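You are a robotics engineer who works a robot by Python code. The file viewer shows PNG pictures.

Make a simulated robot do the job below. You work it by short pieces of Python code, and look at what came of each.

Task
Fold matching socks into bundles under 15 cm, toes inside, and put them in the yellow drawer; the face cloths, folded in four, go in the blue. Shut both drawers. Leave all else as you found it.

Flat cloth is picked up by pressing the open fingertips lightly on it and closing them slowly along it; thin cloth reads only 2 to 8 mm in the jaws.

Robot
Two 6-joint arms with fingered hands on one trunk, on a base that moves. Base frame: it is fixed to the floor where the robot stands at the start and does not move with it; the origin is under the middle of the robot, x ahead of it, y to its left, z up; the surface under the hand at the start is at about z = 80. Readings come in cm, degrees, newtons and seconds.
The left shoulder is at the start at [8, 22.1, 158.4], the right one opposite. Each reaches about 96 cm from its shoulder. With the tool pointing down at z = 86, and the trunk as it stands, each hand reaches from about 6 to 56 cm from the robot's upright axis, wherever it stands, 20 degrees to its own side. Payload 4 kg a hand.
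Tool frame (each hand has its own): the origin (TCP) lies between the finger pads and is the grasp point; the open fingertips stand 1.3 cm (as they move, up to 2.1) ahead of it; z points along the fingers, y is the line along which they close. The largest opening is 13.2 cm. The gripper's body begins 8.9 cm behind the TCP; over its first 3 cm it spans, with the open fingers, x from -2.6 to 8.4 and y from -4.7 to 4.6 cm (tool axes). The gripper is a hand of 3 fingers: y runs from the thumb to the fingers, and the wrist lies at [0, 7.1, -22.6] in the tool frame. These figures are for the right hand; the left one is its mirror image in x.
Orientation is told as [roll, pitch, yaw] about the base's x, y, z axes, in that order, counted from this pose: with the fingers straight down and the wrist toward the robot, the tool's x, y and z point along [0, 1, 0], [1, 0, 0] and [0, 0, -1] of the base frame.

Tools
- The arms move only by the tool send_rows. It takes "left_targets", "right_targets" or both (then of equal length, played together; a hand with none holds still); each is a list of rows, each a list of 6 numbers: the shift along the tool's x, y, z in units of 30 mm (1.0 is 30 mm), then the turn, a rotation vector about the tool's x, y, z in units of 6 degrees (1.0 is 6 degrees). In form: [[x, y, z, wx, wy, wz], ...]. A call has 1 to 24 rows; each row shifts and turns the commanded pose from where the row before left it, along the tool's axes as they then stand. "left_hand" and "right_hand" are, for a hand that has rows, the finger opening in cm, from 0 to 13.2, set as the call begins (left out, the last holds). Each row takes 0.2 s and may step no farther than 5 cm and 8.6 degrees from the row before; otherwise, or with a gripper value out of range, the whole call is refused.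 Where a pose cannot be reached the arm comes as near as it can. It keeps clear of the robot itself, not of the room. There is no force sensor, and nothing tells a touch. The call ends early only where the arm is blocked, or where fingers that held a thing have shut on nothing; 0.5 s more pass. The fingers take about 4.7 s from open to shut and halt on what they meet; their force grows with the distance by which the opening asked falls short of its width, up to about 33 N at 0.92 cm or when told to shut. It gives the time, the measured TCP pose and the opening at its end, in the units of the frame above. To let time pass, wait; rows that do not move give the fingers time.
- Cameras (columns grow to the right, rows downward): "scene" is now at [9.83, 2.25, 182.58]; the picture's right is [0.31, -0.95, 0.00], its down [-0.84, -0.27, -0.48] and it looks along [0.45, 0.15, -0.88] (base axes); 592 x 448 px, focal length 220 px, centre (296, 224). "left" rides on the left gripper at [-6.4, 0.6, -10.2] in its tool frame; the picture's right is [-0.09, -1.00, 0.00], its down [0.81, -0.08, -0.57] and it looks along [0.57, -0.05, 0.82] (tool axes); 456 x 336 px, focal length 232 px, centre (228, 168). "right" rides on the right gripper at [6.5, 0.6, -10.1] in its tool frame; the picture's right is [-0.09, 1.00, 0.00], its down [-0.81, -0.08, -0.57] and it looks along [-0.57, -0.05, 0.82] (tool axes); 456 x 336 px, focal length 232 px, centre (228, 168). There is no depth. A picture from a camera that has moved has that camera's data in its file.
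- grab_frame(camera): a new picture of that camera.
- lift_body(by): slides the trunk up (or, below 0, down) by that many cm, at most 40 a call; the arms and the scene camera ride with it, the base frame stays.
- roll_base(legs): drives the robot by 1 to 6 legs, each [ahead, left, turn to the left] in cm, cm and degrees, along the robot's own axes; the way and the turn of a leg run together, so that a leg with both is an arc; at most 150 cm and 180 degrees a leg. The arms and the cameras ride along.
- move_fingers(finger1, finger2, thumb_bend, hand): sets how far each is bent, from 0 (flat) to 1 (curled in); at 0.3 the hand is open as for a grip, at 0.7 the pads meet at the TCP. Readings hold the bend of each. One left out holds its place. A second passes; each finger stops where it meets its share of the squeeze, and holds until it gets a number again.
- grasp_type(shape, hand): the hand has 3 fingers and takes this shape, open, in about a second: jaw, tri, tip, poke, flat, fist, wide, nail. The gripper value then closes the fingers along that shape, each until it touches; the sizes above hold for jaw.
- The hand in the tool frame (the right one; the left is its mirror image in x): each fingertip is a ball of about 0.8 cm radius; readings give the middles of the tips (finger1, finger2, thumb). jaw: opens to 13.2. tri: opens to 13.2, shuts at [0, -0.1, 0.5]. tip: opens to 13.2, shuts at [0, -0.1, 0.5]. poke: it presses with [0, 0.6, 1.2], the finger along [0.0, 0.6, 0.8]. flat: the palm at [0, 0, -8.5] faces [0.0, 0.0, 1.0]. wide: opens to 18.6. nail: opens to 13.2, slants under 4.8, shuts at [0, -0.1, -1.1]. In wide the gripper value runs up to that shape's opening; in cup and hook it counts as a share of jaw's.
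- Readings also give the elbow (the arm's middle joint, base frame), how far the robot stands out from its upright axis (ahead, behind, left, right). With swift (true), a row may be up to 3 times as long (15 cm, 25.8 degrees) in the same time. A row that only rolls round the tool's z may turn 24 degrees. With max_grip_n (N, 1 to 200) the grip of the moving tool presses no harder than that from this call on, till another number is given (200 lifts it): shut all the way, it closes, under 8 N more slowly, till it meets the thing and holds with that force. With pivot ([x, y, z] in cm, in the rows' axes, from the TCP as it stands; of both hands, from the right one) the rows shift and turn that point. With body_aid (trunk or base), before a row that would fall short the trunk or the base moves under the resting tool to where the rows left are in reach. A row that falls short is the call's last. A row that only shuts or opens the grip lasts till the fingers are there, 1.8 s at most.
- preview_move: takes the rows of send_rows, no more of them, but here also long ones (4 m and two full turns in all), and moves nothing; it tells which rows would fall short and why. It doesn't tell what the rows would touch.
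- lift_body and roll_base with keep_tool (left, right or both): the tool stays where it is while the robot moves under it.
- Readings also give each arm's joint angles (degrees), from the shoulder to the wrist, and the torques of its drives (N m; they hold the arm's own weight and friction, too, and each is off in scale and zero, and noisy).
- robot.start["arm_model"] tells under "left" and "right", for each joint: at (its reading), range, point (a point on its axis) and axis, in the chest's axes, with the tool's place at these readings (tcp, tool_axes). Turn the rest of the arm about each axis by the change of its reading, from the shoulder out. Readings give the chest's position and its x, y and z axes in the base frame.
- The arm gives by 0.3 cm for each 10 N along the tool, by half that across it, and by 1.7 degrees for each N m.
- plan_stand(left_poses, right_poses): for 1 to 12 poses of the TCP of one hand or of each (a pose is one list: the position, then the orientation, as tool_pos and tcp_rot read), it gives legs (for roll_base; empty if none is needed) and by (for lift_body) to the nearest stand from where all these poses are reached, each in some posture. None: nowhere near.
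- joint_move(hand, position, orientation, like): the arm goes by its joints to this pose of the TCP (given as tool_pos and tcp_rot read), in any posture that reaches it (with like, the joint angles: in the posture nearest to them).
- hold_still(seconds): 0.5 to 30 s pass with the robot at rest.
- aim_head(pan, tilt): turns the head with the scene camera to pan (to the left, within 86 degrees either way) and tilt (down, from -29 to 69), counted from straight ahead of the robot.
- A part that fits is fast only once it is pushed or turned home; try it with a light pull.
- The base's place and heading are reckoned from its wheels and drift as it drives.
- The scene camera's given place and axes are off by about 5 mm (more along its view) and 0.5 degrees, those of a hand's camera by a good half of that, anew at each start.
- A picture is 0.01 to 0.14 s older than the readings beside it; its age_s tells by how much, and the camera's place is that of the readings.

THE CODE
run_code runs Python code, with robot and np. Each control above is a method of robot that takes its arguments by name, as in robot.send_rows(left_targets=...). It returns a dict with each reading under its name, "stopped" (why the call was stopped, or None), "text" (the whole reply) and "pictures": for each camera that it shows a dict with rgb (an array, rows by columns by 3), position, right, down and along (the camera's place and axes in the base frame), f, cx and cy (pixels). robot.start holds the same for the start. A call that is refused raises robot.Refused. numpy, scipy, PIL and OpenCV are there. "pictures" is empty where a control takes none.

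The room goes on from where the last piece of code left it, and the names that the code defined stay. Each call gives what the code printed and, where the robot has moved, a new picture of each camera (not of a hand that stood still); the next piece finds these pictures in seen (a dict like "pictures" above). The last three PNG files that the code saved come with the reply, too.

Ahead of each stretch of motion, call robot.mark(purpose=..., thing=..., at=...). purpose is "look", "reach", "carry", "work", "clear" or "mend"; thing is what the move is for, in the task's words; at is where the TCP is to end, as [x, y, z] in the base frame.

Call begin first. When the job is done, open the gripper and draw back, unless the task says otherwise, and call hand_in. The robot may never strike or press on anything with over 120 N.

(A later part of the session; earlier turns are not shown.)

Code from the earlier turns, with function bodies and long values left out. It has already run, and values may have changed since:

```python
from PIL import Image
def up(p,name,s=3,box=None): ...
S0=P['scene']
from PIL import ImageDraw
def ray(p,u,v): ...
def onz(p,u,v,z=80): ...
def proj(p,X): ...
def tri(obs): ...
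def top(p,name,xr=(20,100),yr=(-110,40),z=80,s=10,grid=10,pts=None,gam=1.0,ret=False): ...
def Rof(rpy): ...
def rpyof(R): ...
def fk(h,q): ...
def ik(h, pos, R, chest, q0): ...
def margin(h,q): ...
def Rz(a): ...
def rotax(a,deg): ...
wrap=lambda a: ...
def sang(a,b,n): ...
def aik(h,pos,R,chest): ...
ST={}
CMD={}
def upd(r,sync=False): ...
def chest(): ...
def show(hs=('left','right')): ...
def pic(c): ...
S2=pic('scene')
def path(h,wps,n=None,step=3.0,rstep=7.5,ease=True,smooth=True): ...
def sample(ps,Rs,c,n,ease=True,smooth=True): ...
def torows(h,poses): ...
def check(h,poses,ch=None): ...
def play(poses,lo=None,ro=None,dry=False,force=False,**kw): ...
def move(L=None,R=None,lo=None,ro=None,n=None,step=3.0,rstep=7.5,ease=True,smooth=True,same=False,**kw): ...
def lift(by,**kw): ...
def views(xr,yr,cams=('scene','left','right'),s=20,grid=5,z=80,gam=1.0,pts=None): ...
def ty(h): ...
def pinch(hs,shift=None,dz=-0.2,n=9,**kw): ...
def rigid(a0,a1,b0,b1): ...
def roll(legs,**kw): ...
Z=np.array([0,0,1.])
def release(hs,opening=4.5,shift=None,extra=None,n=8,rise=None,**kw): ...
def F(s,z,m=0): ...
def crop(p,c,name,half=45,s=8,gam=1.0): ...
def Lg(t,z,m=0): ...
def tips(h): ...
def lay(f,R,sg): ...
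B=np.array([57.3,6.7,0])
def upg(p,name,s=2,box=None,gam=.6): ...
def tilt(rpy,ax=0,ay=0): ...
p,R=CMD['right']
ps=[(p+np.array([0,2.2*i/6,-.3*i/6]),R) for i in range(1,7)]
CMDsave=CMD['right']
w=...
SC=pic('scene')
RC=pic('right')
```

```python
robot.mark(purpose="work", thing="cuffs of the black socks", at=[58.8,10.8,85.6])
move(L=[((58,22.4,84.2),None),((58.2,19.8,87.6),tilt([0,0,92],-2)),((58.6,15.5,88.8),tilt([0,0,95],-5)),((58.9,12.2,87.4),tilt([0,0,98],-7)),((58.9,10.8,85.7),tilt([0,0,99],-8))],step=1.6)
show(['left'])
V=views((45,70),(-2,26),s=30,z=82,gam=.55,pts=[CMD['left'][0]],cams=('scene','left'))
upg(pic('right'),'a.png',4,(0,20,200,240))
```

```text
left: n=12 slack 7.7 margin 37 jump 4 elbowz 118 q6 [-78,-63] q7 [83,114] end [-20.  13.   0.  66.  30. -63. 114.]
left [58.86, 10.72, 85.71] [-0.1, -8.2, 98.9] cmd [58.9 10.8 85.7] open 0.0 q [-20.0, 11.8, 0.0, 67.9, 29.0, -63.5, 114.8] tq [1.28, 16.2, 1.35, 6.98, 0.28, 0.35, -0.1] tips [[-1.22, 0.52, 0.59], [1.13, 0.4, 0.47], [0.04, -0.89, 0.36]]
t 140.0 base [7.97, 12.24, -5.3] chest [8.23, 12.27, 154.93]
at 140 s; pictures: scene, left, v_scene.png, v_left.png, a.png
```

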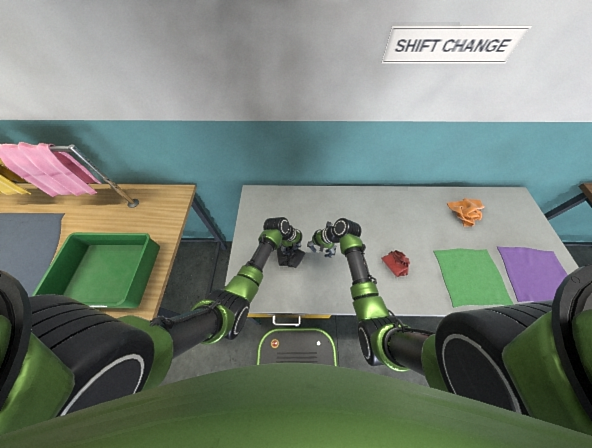

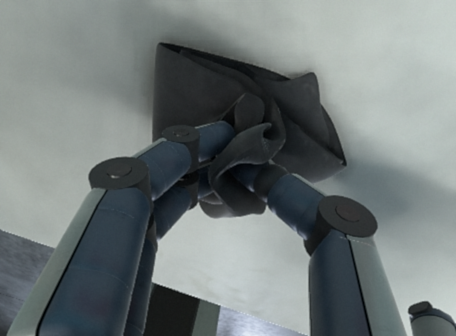

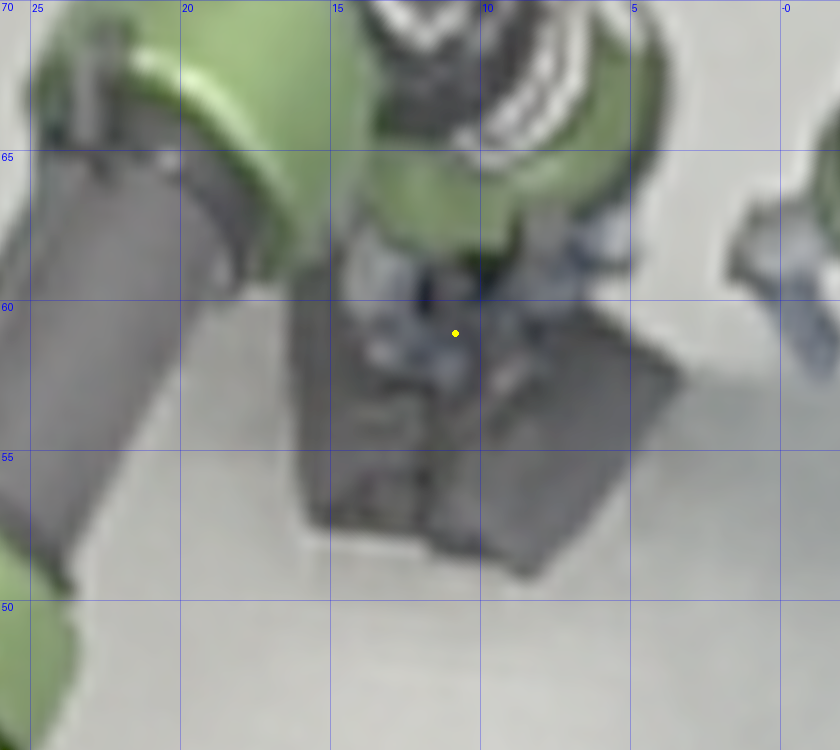

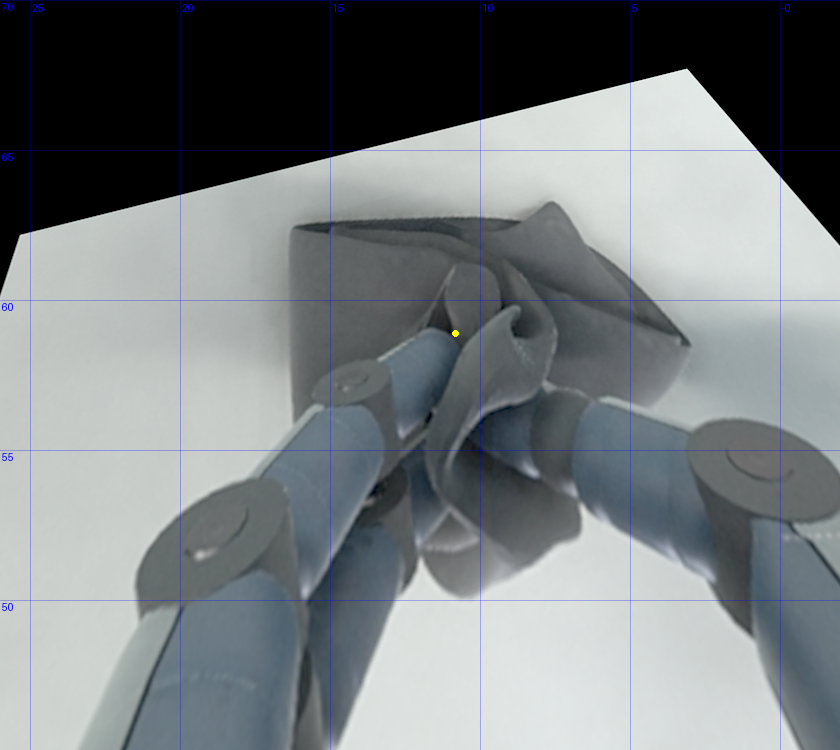

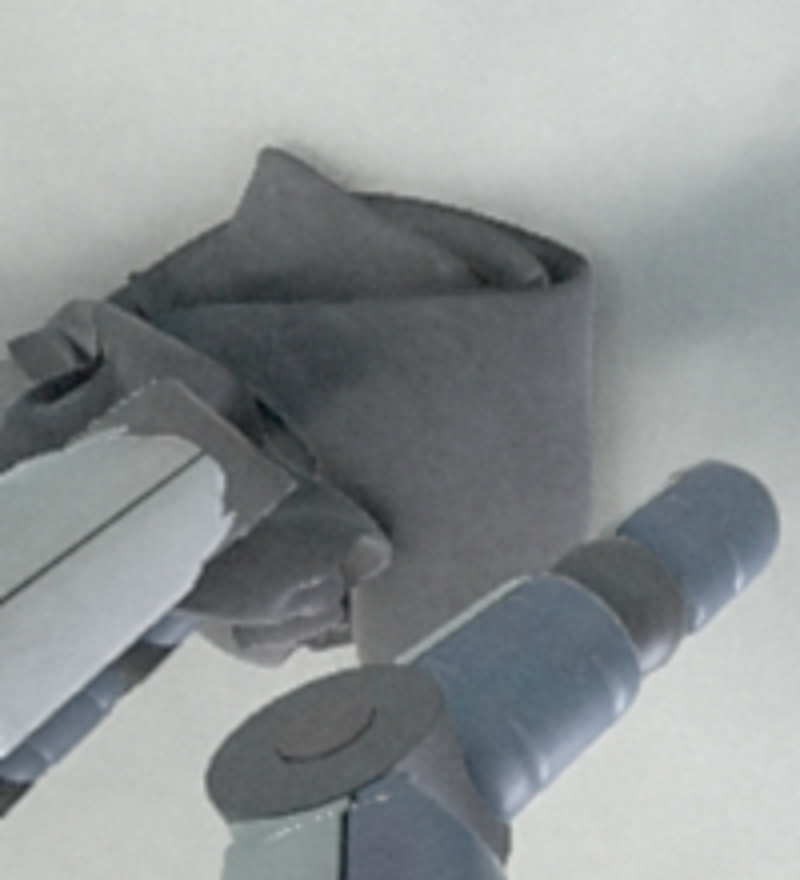

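```python
robot.mark(purpose="work", thing="cuffs of the black socks", at=[60.2,8.8,85.2])
move(L=[((59.7,9.6,86.0),tilt([0,0,102],-8)),((60.2,8.8,85.2),tilt([0,0,104],-8))],R=[((53,-9.5,90),None)],n=5)
robot.mark(purpose="clear", thing="black sock bundle", at=[56,14,92])
p,R=CMD['left'];d=ty('left')*[1,1,0];d/=np.linalg.norm(d)
ps=[(p-d*2.3*i/7+Z*(-.3*i/7),R) for i in range(1,8)]
CMDsave=CMD['left'];CMD['left']=ps[-1]
w=path('left',[(ps[-1][0]+[0,.6,3.5],tilt([0,0,103],-6)),((58,13,92),tilt([0,0,96],0))],step=2.4)
CMD['left']=CMDsave
play({'left':ps+sample(*w,7)},lo=4.0)
show(['left'])
V=views((45,70),(-2,26),s=30,z=82,gam=.55,cams=('scene','left'))
upg(pic('right'),'a.png',4,(0,20,200,240))
```

```text
left: n=5 slack 6.4 margin 52 jump 2 elbowz 119 q6 [-63,-58] q7 [115,120] end [-21.  16.   0.  61.  28. -58. 120.]
  right: n=5 slack 14.8 margin 34 jump 3 elbowz 117 q6 [-81,-76] q7 [98,104] end [  3.  -1.   0.  89.  40. -81.  98.]
  left: n=14 slack 5.1 margin 40 jump 6 elbowz 118 q6 [-75,-55] q7 [110,121] end [-13.   5.   0.  85.  37. -75. 110.]
left [58.03, 12.82, 92.02] [-0.1, 0.0, 96.1] cmd [58. 13. 92.] open 4.1 q [-13.8, 5.1, 0.0, 85.8, 37.0, -74.6, 110.4] tq [2.32, 13.0, 1.57, 7.79, 0.57, 0.22, -0.19] tips [[-1.2, 2.8, 0.53], [1.14, 2.81, 0.51], [-0.05, -2.91, 0.44]]
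t 145.0 base [7.97, 12.24, -5.3] chest [8.18, 12.3, 154.93]
at 145 s; pictures: scene, right, left, v_scene.png, v_left.png, a.png
```

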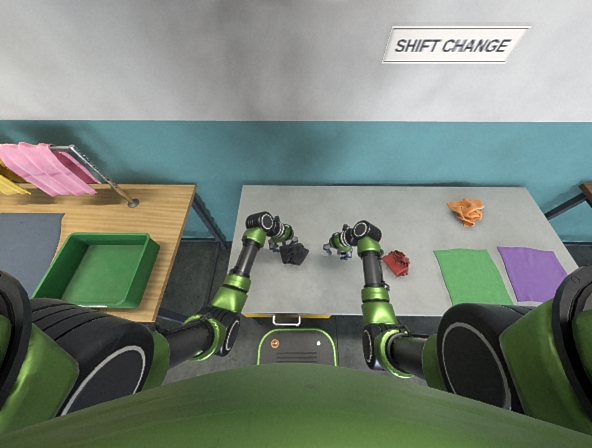

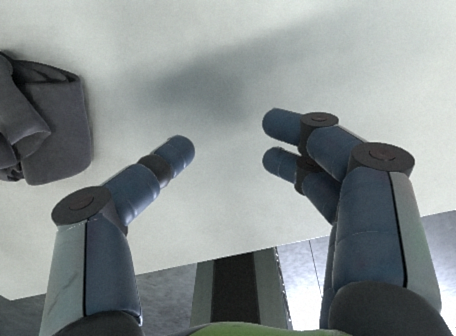

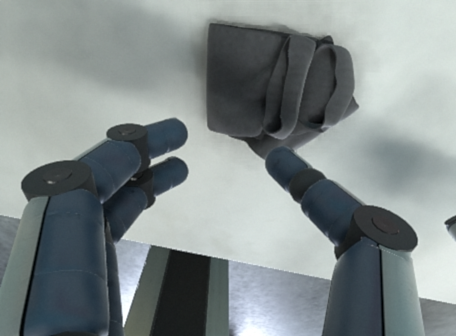

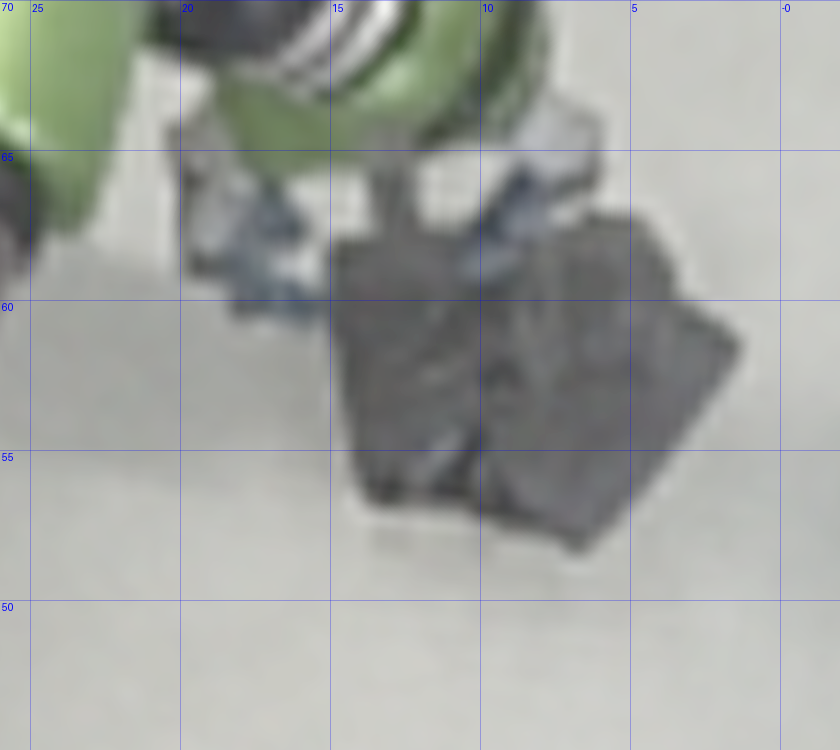

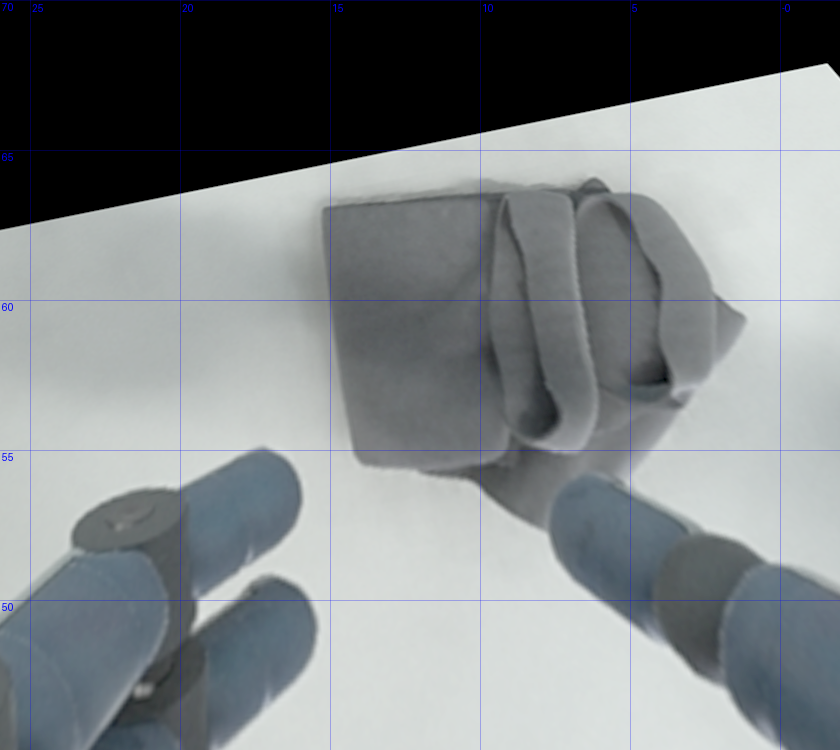

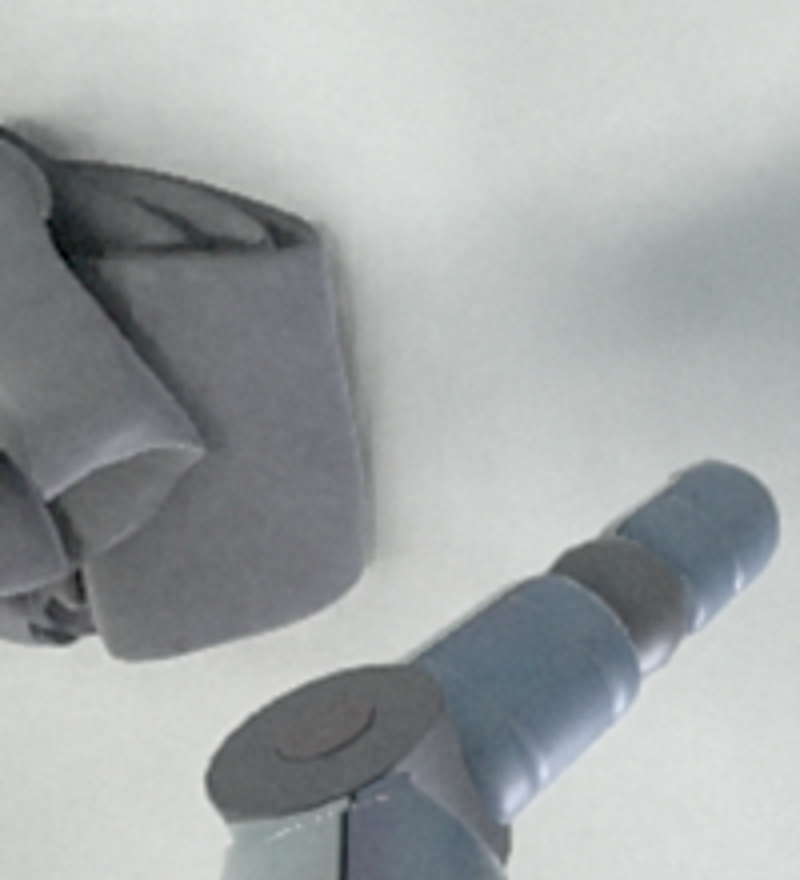

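```python
SC=pic('scene');LC=pic('left');RC=pic('right')
def tile(items,name,s=10,gam=1):
    ims=[]
    for p,box in items:
        im=Image.fromarray((255*(np.asarray(p['rgb'])/255.)**gam).astype(np.uint8)).crop(box);im=im.resize((im.width*s,im.height*s),Image.BICUBIC)
        d=ImageDraw.Draw(im,'RGBA')
        for u in range((box[0]//10+1)*10,box[2],10): d.line([((u-box[0])*s,0),((u-box[0])*s,im.height)],fill=(0,0,255,60));d.text(((u-box[0])*s+2,0),str(u),fill=(255,0,0,255))
        for v in range((box[1]//10+1)*10,box[3],10): d.line([(0,(v-box[1])*s),(im.width,(v-box[1])*s)],fill=(0,0,255,60));d.text((0,(v-box[1])*s+1),str(v),fill=(255,0,0,255))
        ims.append(im)
    W=max(i.width for i in ims);H=sum(i.height for i in ims);o=Image.new('RGB',(W,H));y=0
    for i in ims:o.paste(i,(0,y));y+=i.height
    o.save(name)
tile([(S0,(240,258,340,310)),(S2,(230,328,330,358)),(SC,(240,305,340,335))],'a.png',s=11)
up(LC,'b.png',2);up(RC,'c.png',2)
print(LC['position'],RC['position'])
```

```text
[ 64.38  14.13 102.23] [ 58.96 -12.47 100.1 ]
at 145 s; pictures: a.png, b.png, c.png
```

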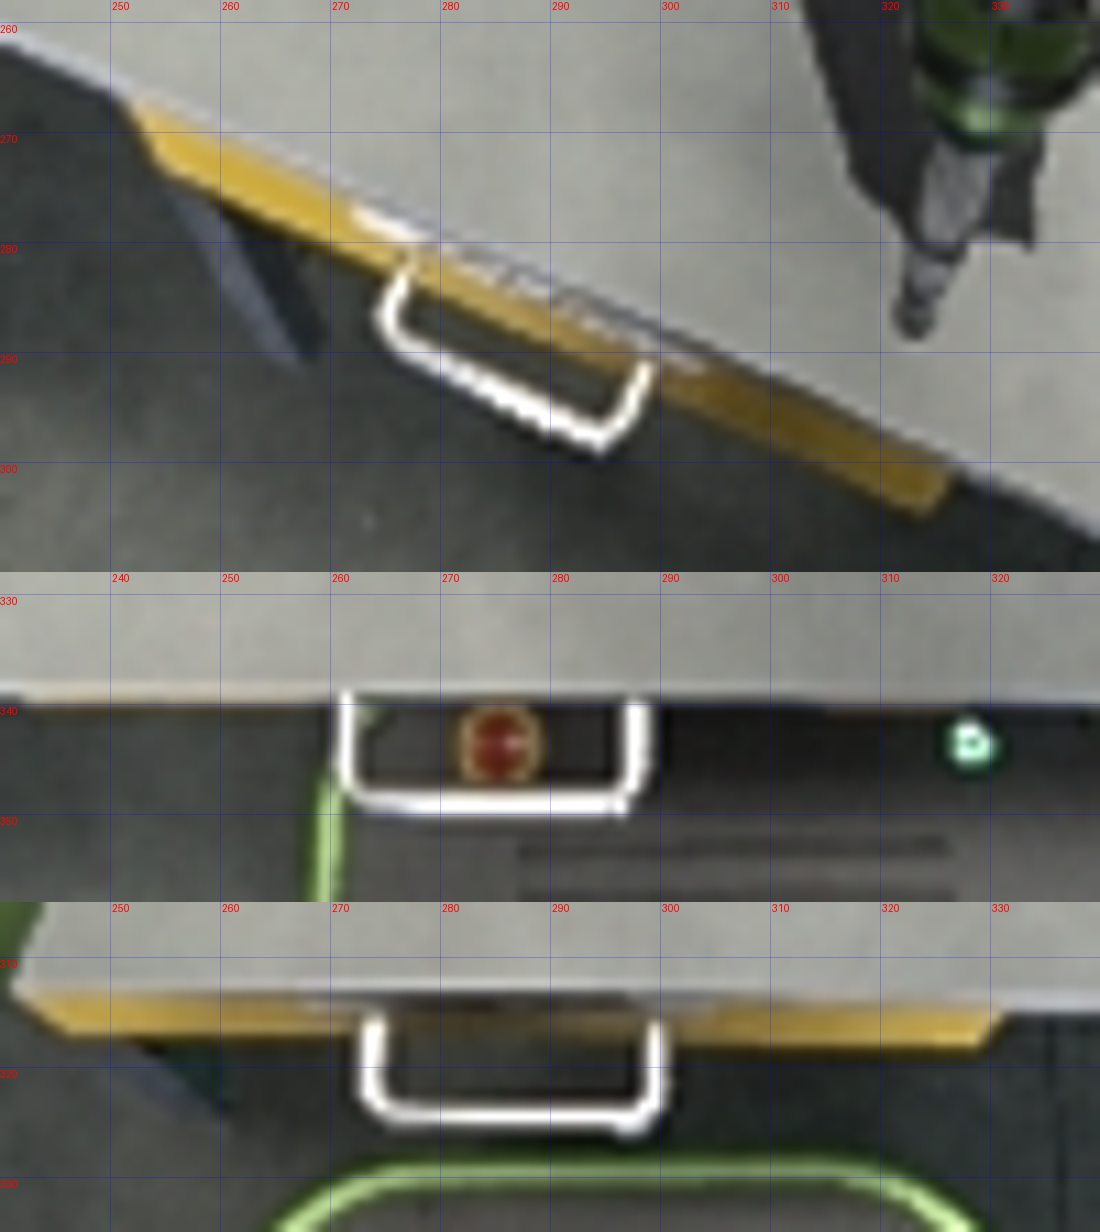

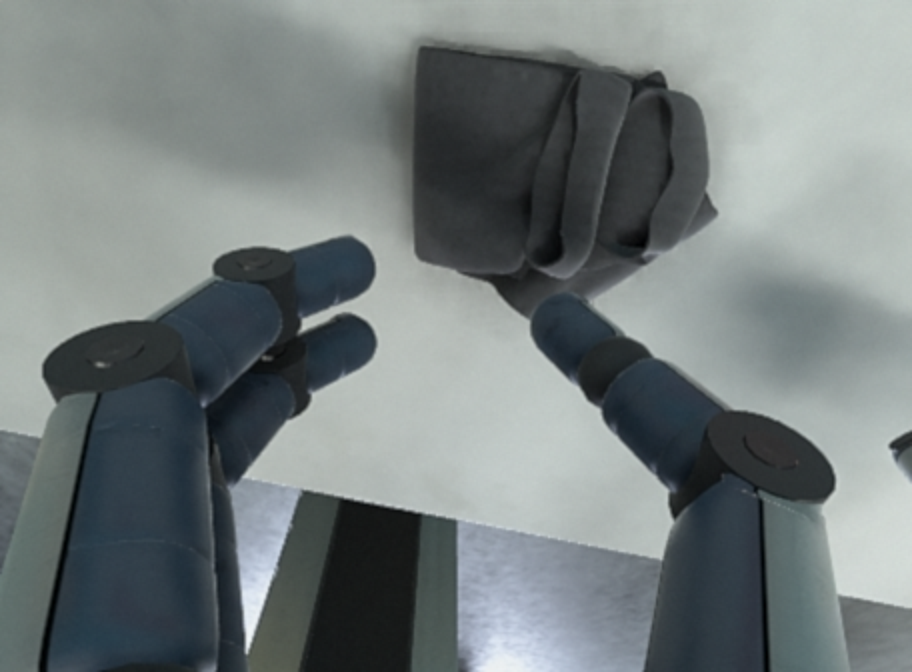

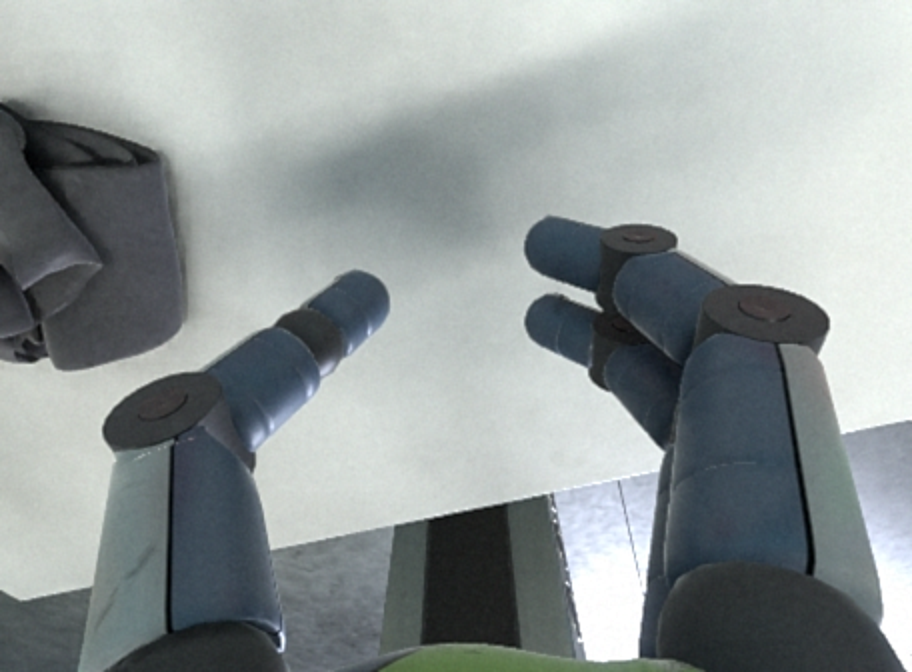

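```python
print('hl',tri([(S0,274.3,288.5),(S2,261.3,349),(SC,273.6,324.3)]))
print('hr',tri([(S0,296,298.5),(S2,287.8,349),(SC,299.7,324.8)]))
print('front bl',tri([(S0,254.3,273.2),(SC,246,317.2)]),'br',tri([(S0,324.3,305),(SC,329,318.4)]))
# front plane: u=const along table edge
e0=onz(SC,241,312.3,80);e1=onz(SC,340,314,80);print(e0,e1)
ev=(e0-e1)/np.linalg.norm(e0-e1);eu=np.array([ev[1],-ev[0],0]);print(eu,e0@eu)
def onplane(p,u,v,n,c):
    o,d=ray(p,u,v);return o+d*(c-o@n)/(d@n)
for off in(0,.5,1):
  print(off,[onplane(*a,eu,e0@eu+off).round(1) for a in((SC,246,317.2),(SC,329,318.4),(S0,254.3,273.2),(S0,324.3,305),(S0,277.3,281.5),(SC,274,315.3))])
# column: dark strip edges
def vline(obs):
    A=[];b=[]
    for p,u,v in obs:
        o,d=ray(p,u,v);n=np.array([-d[1],d[0]]);A.append(n);b.append(n@o[:2])
    return np.linalg.lstsq(np.array(A),np.array(b),rcond=None)[0]
print(vline([(LC,339/2,505/2),(RC,428/2,522/2)]),vline([(LC,419/2,517/2),(RC,506/2,507/2)]), onplane(RC,210,320,np.array([1.,0,0]),2))
```

```text
hl (array([29.3296375 , 20.31684028, 69.73778913]), [0.3, 0.06, 0.26])
hr (array([28.08046259,  8.48753341, 69.41763252]), [0.37, 0.08, 0.29])
front bl (array([33.77481661, 33.24930168, 68.39158791]), [0.2, 0.2]) br (array([29.98056738, -5.89078259, 65.71933844]), [0.41, 0.41])
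[34.13850243 33.22642863 80.        ] [29.46638001 -8.38307669 80.        ]
[ 0.99375503 -0.11158376  0.        ] 30.217778656523965
0 [array([34.3, 34.3, 64. ]), array([29.8, -5.7, 64.9]), array([34.2, 33.4, 67.2]), array([29.7, -5.9, 68.9]), array([32.6, 19.3, 73. ]), array([32.7, 20. , 72.5])]
0.5 [array([34.9, 35.1, 59.7]), array([30.2, -6.4, 60.7]), array([34.7, 34.2, 64.4]), array([30.2, -6.1, 66.1]), array([33.1, 19.7, 70.4]), array([33.2, 20.3, 68.5])]
1 [array([35.5, 36. , 55.5]), array([30.6, -7. , 56.4]), array([35.3, 34.9, 61.7]), array([30.7, -6.3, 63.4]), array([33.7, 20.2, 67.8]), array([33.7, 20.6, 64.6])]
[ 2.27284192 19.29161641] [0.37776229 7.08761327] [ 2.         19.60199489 74.42155077]
at 145 s; pictures: none, as the robot has not moved
```

```python
RH=Rof([0,-45,-6.2])
print(RH.round(2))
H=np.array([29.4,14.4,69.8]);eu=Rz(-6.2)@np.array([1.,0,0]);ev=Rz(-6.2)@np.array([0,1.,0])
chF=(-14.6,-5,141,-6.2)
for dpull in(-6,0,10,21):
    p=H-eu*max(dpull,0)+RH[:,2]*min(dpull,0)
    s=aik('left',p,RH,chF)[0];print(dpull,s[0].round(0),round(s[2],1),s[3].round(0))
for p,y in(((48,-38,81.5),-95),((48,-38,92),-95),((23,17,67.5),-112),((23,17,88),-112),((22,4,67.5),-96),((22,4,88),-96),((34.5,-8,92),-112)):
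    s=aik('right',p,Rof([0,0,y]),chF)[0];print(p,s[0].round(0),round(s[2],1),s[3].round(0))
ch=chest()
pre=H-RH[:,2]*9
rel=Rz(-chF[3])@(pre-np.array(chF[:3]));pnow=Rz(ch[3])@rel+np.array(ch[:3]);Rnow=Rz(ch[3]-chF[3])@RH
print(pnow)
move(L=[((54,24,93),Rof([0,-15,50])),(pnow,Rnow)],R=[((55.5,0,91.5),[0,0,-111]),((57.5,8.9,88.5),[0,0,-112])],ro=13.2,dry=True)
```

```text
[[ 0.11  0.7   0.7 ]
 [ 0.99 -0.08 -0.08]
 [-0.    0.71 -0.71]]
-6 [  6. -27.   0. 105.   1. -73.  -7.] 22.3 [-18.  16. 106.]
0 [  5. -19.   0.  92.   1. -68.  -5.] 16.7 [-13.  16. 104.]
10 [  9. -33.   0. 100.   1. -63. -10.] 20.1 [-22.  15. 107.]
21 [ 45. -46.   0. 104.   4. -55. -48.] 21.7 [-23.   1. 112.]
(48, -38, 81.5) [ 11.  39.   0.  40.  39. -89.  74.] 2.2 [ 16. -36. 114.]
(48, -38, 92) [  11.   36.    0.   63.   40. -105.   87.] 7.1 [ 14. -35. 113.]
(23, 17, 67.5) [-58.  26.   0.  37.  24. -26. 146.] 1.7 [  3. -12. 109.]
(23, 17, 88) [-58.  17.   0.  87.  11. -65. 163.] 14.7 [ -1. -17. 106.]
(22, 4, 67.5) [-45.   7.   0.  65.  38. -48. 115.] 7.6 [ -3. -23. 104.]
(22, 4, 88) [-45.   3.   0. 105.  28. -78. 137.] 22.2 [ -5. -24. 104.]
(34.5, -8, 92) [-24.  10.   0. 103.  30. -85. 135.] 21.3 [  0. -25. 105.]
[45.5330967  32.97657145 90.09396103]
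  left: n=16 slack 14.4 margin 9 jump 10 elbowz 117 q6 [-106,-75] q7 [-7,106] end [  7. -31.   0. 111.   1. -75.  -7.]
  right: n=16 slack 10.6 margin 34 jump 2 elbowz 117 q6 [-81,-61] q7 [99,118] end [-23.   9.   0.  75.  35. -61. 118.]
at 145 s; pictures: none, as the robot has not moved
```

```python
chF=(-16.3,-4.2,139,-6.2)
rel=Rz(-chF[3])@(pre-np.array(chF[:3]));pnow=Rz(ch[3])@rel+np.array(ch[:3]);print(pnow)
robot.mark(purpose="reach", thing="black sock bundle", at=[57.5,8.9,81.6])
move(L=[((54,24,93.5),Rof([0,-15,50])),(pnow,Rnow)],R=[((55.5,-2,91.5),[0,0,-111]),((57.5,8.9,88.5),[0,0,-112])],ro=13.2,lo=4.5,n=18)
show()
def tips3(h,o=None):
    p,R=CMD[h];o=((ST[h+'_opening'] if o is None else o)+1.6)/2
    return [p+R@[1.2,o,0],p+R@[-1.2,o,0],p+R@[0,-o,0]]
V=views((45,70),(-4,22),s=30,z=81.3,gam=.55,cams=('scene','right'),pts=tips3('right'))
```

```text
[47.24545283 32.20337258 92.09396103]
  left: n=18 slack 14.4 margin 9 jump 8 elbowz 117 q6 [-106,-78] q7 [-5,106] end [  5. -29.   0. 113.   0. -79.  -5.]
  right: n=18 slack 10.6 margin 34 jump 2 elbowz 117 q6 [-81,-61] q7 [99,118] end [-23.   9.   0.  75.  35. -61. 118.]
left [47.35, 32.11, 92.05] [0.5, -44.9, -5.8] cmd [47.25 32.2  92.09] open 4.47 q [3.6, -29.6, 0.0, 113.6, -0.1, -79.0, -3.5] tq [1.25, -1.6, 1.38, 7.71, -0.08, 0.31, -0.04] tips [[-1.18, 3.01, 0.53], [1.26, 3.08, 0.56], [-0.05, -3.12, 0.37]]
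right [57.52, 8.83, 88.46] [0.1, -0.2, -112.0] cmd [57.5  8.9 88.5] open 13.12 q [-22.7, 8.4, 0.0, 75.7, 34.4, -61.1, 118.5] tq [0.04, 12.09, 0.42, 8.65, 0.16, 0.15, -0.1] tips [[1.22, 7.44, 0.53], [-1.22, 7.45, 0.52], [-0.02, -7.45, 0.45]]
t 150.1 base [7.97, 12.24, -5.3] chest [8.11, 12.39, 154.93]
at 150 s; pictures: scene, right, left, v_scene.png, v_right.png
```

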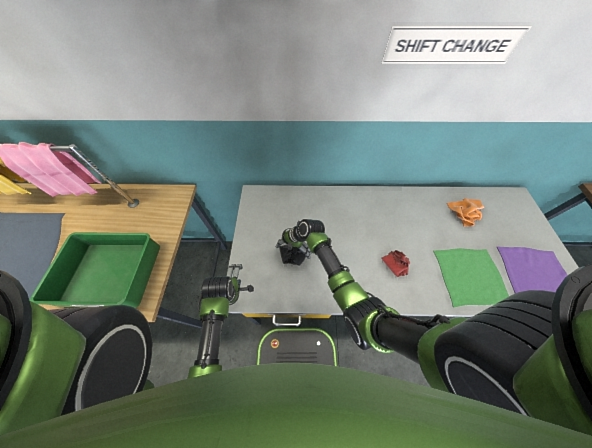

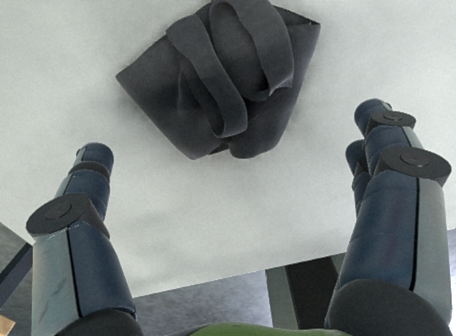

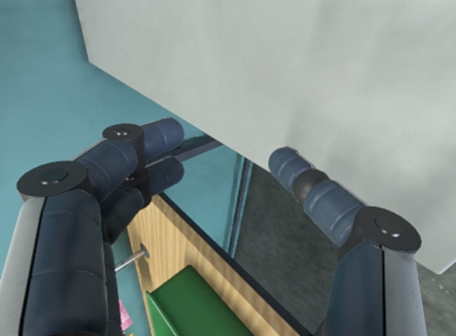

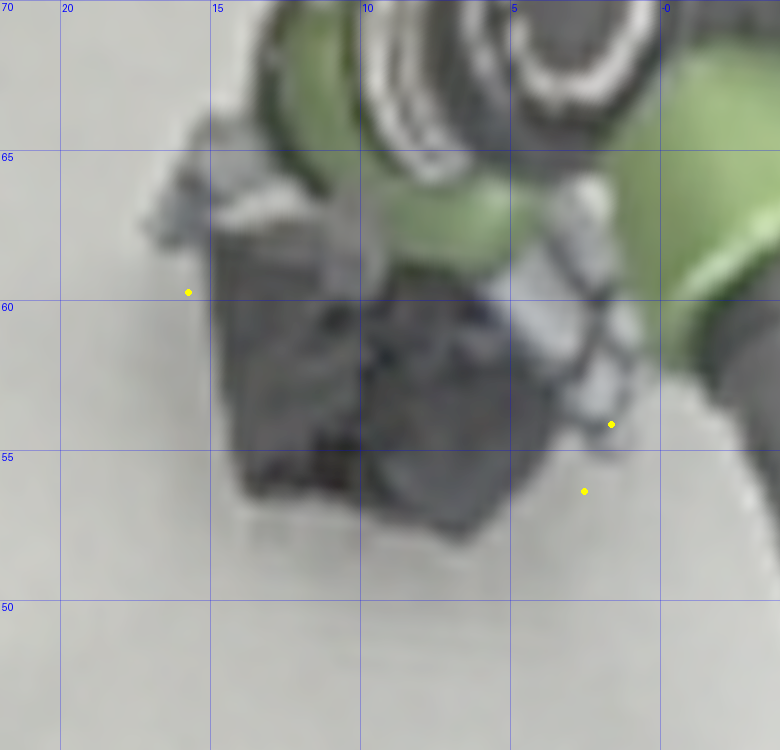

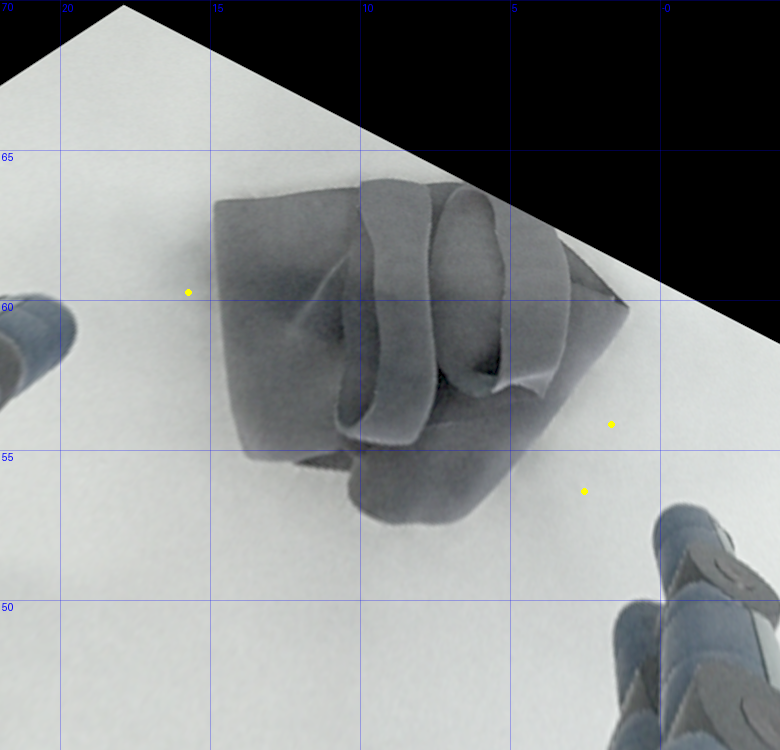

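```python
robot.mark(purpose="reach", thing="black sock bundle", at=[58.4,8.8,81.45])
move(R=[((58.4,8.8,85),[0,0,-109]),((58.4,8.8,81.45),[0,0,-109])],n=6)
def hold(hs,n,**kw): return play({h:[CMD[h]]*n for h in hs},**kw)
hold(['right'],14,ro=4.5)
show(['right'])
upg(pic('right'),'a.png',2)
```

```text
  right: n=6 slack 4.6 margin 51 jump 4 elbowz 119 q6 [-60,-51] q7 [104,116] end [-22.  15.   0.  53.  42. -51. 104.]
  right: n=14 slack 4.6 margin 51 jump 0 elbowz 120 q6 [-51,-51] q7 [104,104] end [-22.  15.   0.  53.  42. -51. 104.]
right [58.39, 8.71, 81.46] [-0.2, -0.1, -109.0] cmd [58.4   8.8  81.45] open 2.25 q [-21.8, 15.0, 0.0, 54.4, 41.8, -51.9, 104.0] tq [0.23, 12.79, 0.34, 6.86, 0.19, 0.02, -0.15] tips [[1.2, 2.07, 0.44], [-1.22, 2.02, 0.51], [0.02, -2.0, 0.33]]
t 156.2 base [7.97, 12.24, -5.3] chest [8.1, 12.38, 154.93]
at 156 s; pictures: scene, right, a.png
```

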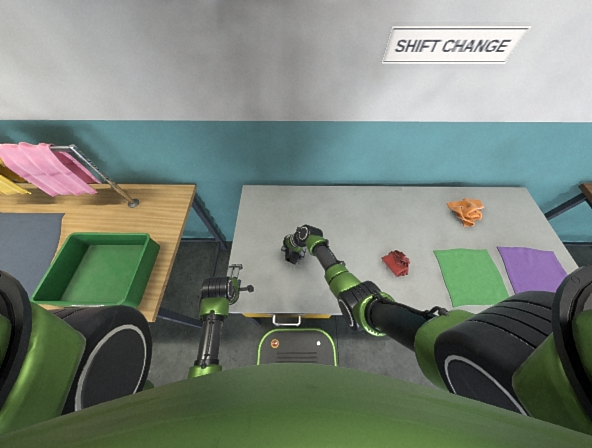

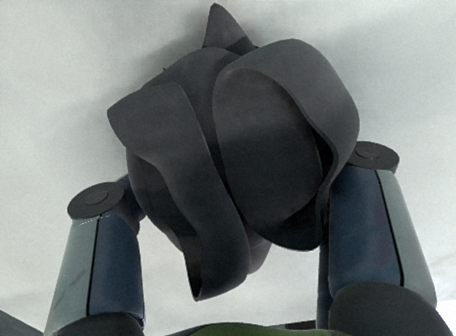

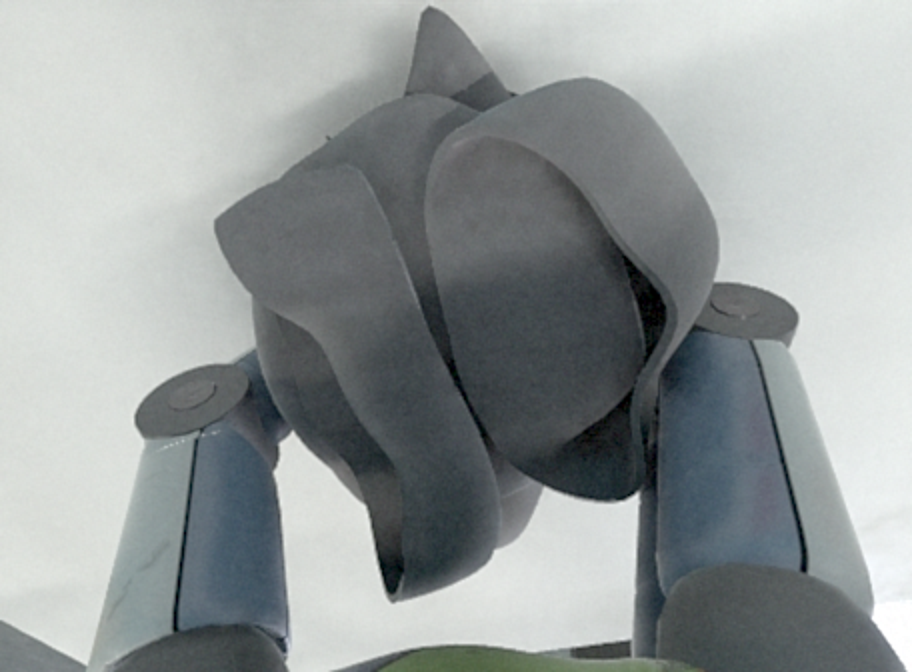

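```python
robot.mark(purpose="carry", thing="black sock bundle", at=[23,17,68])
move(R=[((58.0,8.8,86),None),((55,9,93),None)],step=2.2)
show(['right'])
upg(pic('right'),'a.png',2)
crop(pic('scene'),(56,9,85),'b.png',half=30,s=10,gam=.6)
```

```text
right: n=7 slack 5.5 margin 46 jump 6 elbowz 118 q6 [-69,-54] q7 [106,122] end [-23.   4.   0.  88.  33. -69. 122.]
right [55.01, 8.94, 93.0] [-0.1, -0.1, -109.0] cmd [55.  9. 93.] open 2.23 q [-23.5, 4.2, 0.0, 88.5, 33.2, -69.5, 121.6] tq [0.14, 11.09, 0.23, 8.8, 0.2, 0.19, -0.14] tips [[1.2, 2.07, 0.44], [-1.22, 2.02, 0.51], [0.02, -2.0, 0.33]]
t 158.2 base [7.97, 12.24, -5.3] chest [8.08, 12.38, 154.93]
at 158 s; pictures: scene, right, a.png, b.png
```

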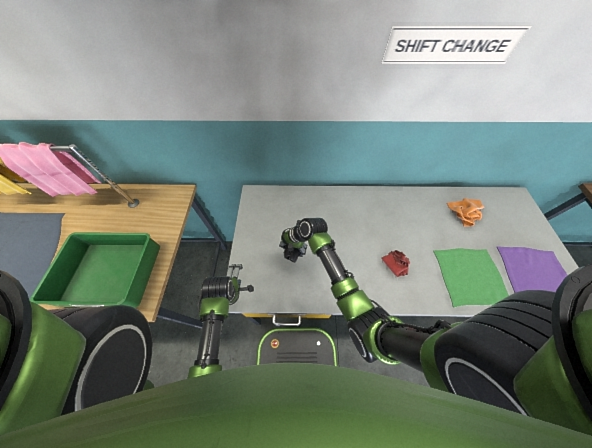

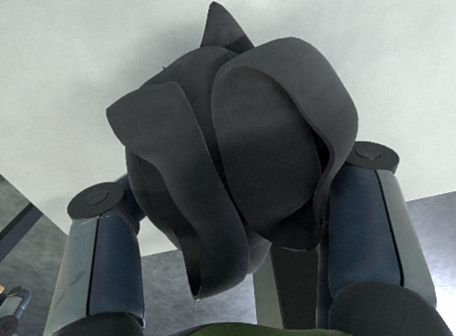

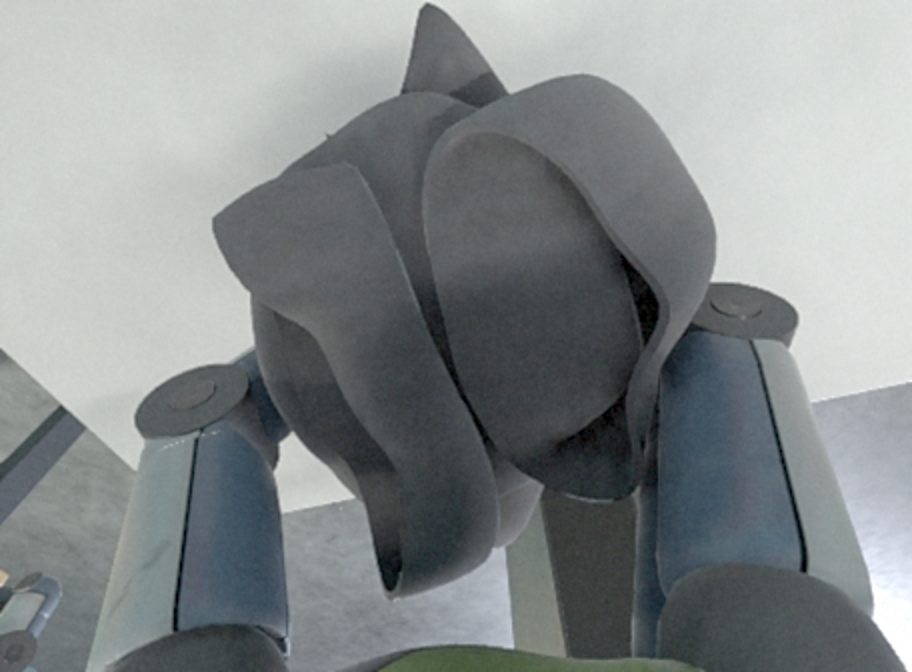

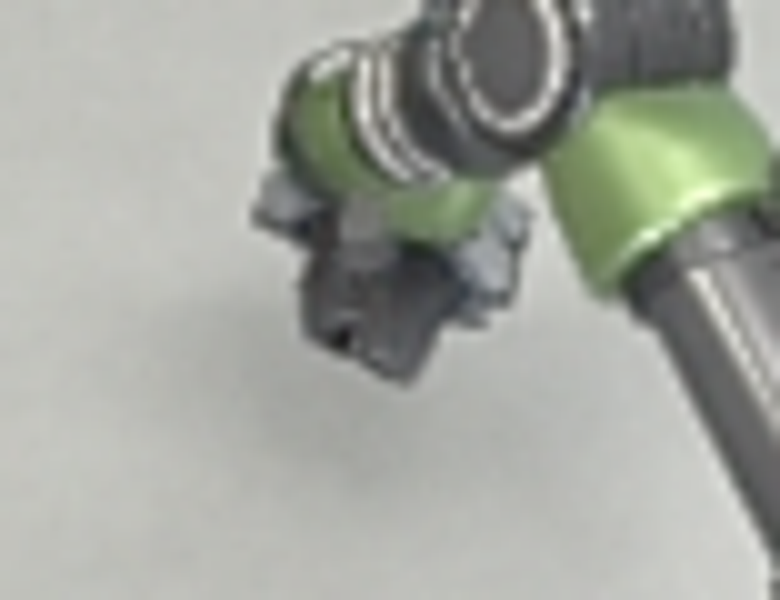

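```python
robot.mark(purpose="reach", thing="yellow drawer's handle", at=[23,15,76])
roll([[-23.2,-18.9,-0.9]])
show()
lift(-16,keep_tool='right')
show()
SC=pic('scene');LC=pic('left')
up(LC,'a.png',2);u,v=proj(SC,H);tile([(SC,(int(u)-55,int(v)-30,int(u)+55,int(v)+30))],'b.png',s=10)
print(proj(LC,[H+ev*5,H,H-ev*5]),proj(SC,[H+ev*6,H,H-ev*6]))
```

```text
left [23.03, 14.9, 92.04] [0.5, -44.8, -6.9] cmd [23.03 14.9  92.04] open 4.47 q [3.5, -29.6, 0.0, 113.6, -0.1, -79.0, -3.5] tq [2.33, -0.95, 1.53, 7.27, -0.01, 0.3, -0.13] tips [[-1.18, 3.01, 0.53], [1.26, 3.08, 0.56], [-0.05, -3.12, 0.37]]
right [30.25, -8.43, 92.91] [-0.1, -0.1, -110.1] cmd [30.25 -8.43 92.91] open 2.23 q [-23.4, 4.2, 0.0, 88.4, 33.2, -69.5, 121.6] tq [0.47, 11.7, 0.4, 8.37, 0.26, 0.21, -0.15] tips [[1.2, 2.07, 0.44], [-1.22, 2.02, 0.51], [0.02, -2.0, 0.33]]
t 169.4 base [-16.92, -4.01, -6.6] chest [-16.55, -3.99, 154.93]
left [22.92, 14.83, 76.11] [0.5, -44.9, -6.9] cmd [22.92 14.83 76.11] open 4.47 q [3.4, -29.7, 0.0, 113.6, -0.1, -78.9, -3.4] tq [1.45, -0.61, 1.54, 6.96, -0.05, 0.44, -0.03] tips [[-1.18, 3.01, 0.53], [1.26, 3.08, 0.56], [-0.05, -3.12, 0.37]]
right [30.16, -8.44, 93.03] [-0.1, -0.1, -110.1] cmd [30.16 -8.44 93.03] open 2.23 q [-23.5, 8.1, 0.0, 110.8, 30.8, -91.9, 135.7] tq [0.55, 12.86, 0.53, 7.67, 0.24, 0.41, -0.15] tips [[1.2, 2.07, 0.44], [-1.22, 2.02, 0.51], [0.02, -2.0, 0.33]]
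t 172.3 base [-16.92, -4.02, -6.6] chest [-16.66, -4.07, 139.0]
[[222.73408766 152.04001079]
 [226.90833842 101.32715003]
 [232.5207255   33.14240945]] [[229.40710451 263.21063594]
 [242.88098083 263.11524411]
 [256.34802821 263.01990062]]
at 172 s; pictures: scene, right, left, a.png, b.png
```

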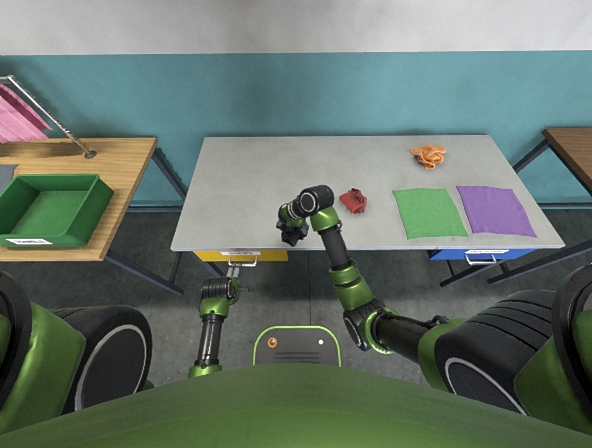

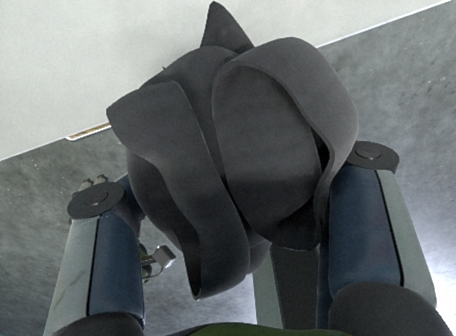

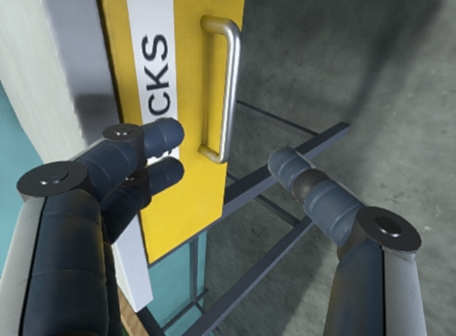

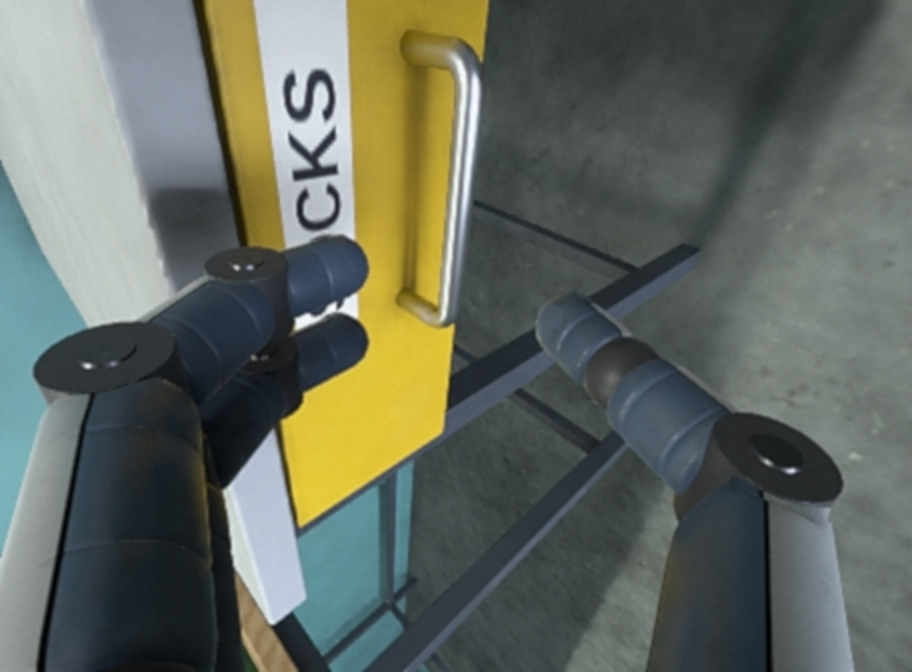

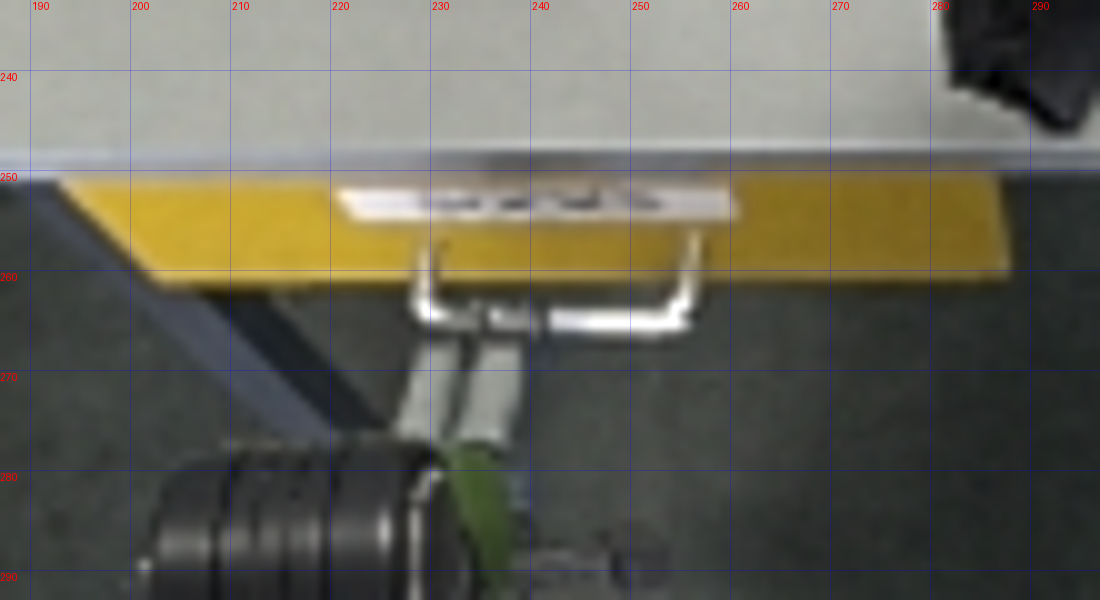

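```python
hl=tri([(SC,229.0,264.8),(LC,448/2,324/2)]);hr=tri([(SC,255.8,265),(LC,470/2,50/2)])
print(hl,hr)
print('roots',tri([(SC,229.8,256.5),(LC,403/2,297/2)]),tri([(SC,256.5,256),(LC,411/2,46/2)]))
print('front bottom-left',tri([(SC,203,262),(LC,444/2,433/2)]),'top-left',tri([(SC,192.8,251),(LC,299/2,527/2)]))
print('table corner',tri([(SC,171,249),(LC,270/2,621/2)]))
print('blue handle',onz(SC,466,261,69.6),onz(SC,496,261,69.6))
SD=SC
up(SC,'a.png',5,(370,120,592,300))
```

```text
(array([29.31788217, 20.28780712, 70.11924379]), [0.19, 0.19]) (array([27.54792568,  8.75356769, 70.83695907]), [0.22, 0.22])
roots (array([33.32520516, 20.27816216, 69.67397793]), [0.06, 0.06]) (array([32.40629686,  8.56933312, 69.18843024]), [0.21, 0.21])
front bottom-left (array([34.11338674, 33.55792432, 65.59057243]), [0.44, 0.44]) top-left (array([34.57519935, 33.6316833 , 77.37182201]), [0.34, 0.34])
table corner (array([35.27721929, 41.21685308, 80.32164224]), [0.52, 0.52])
blue handle [ 18.91448475 -85.11341096  69.6       ] [ 17.35920286 -98.50617192  69.6       ]
at 172 s; pictures: a.png
```

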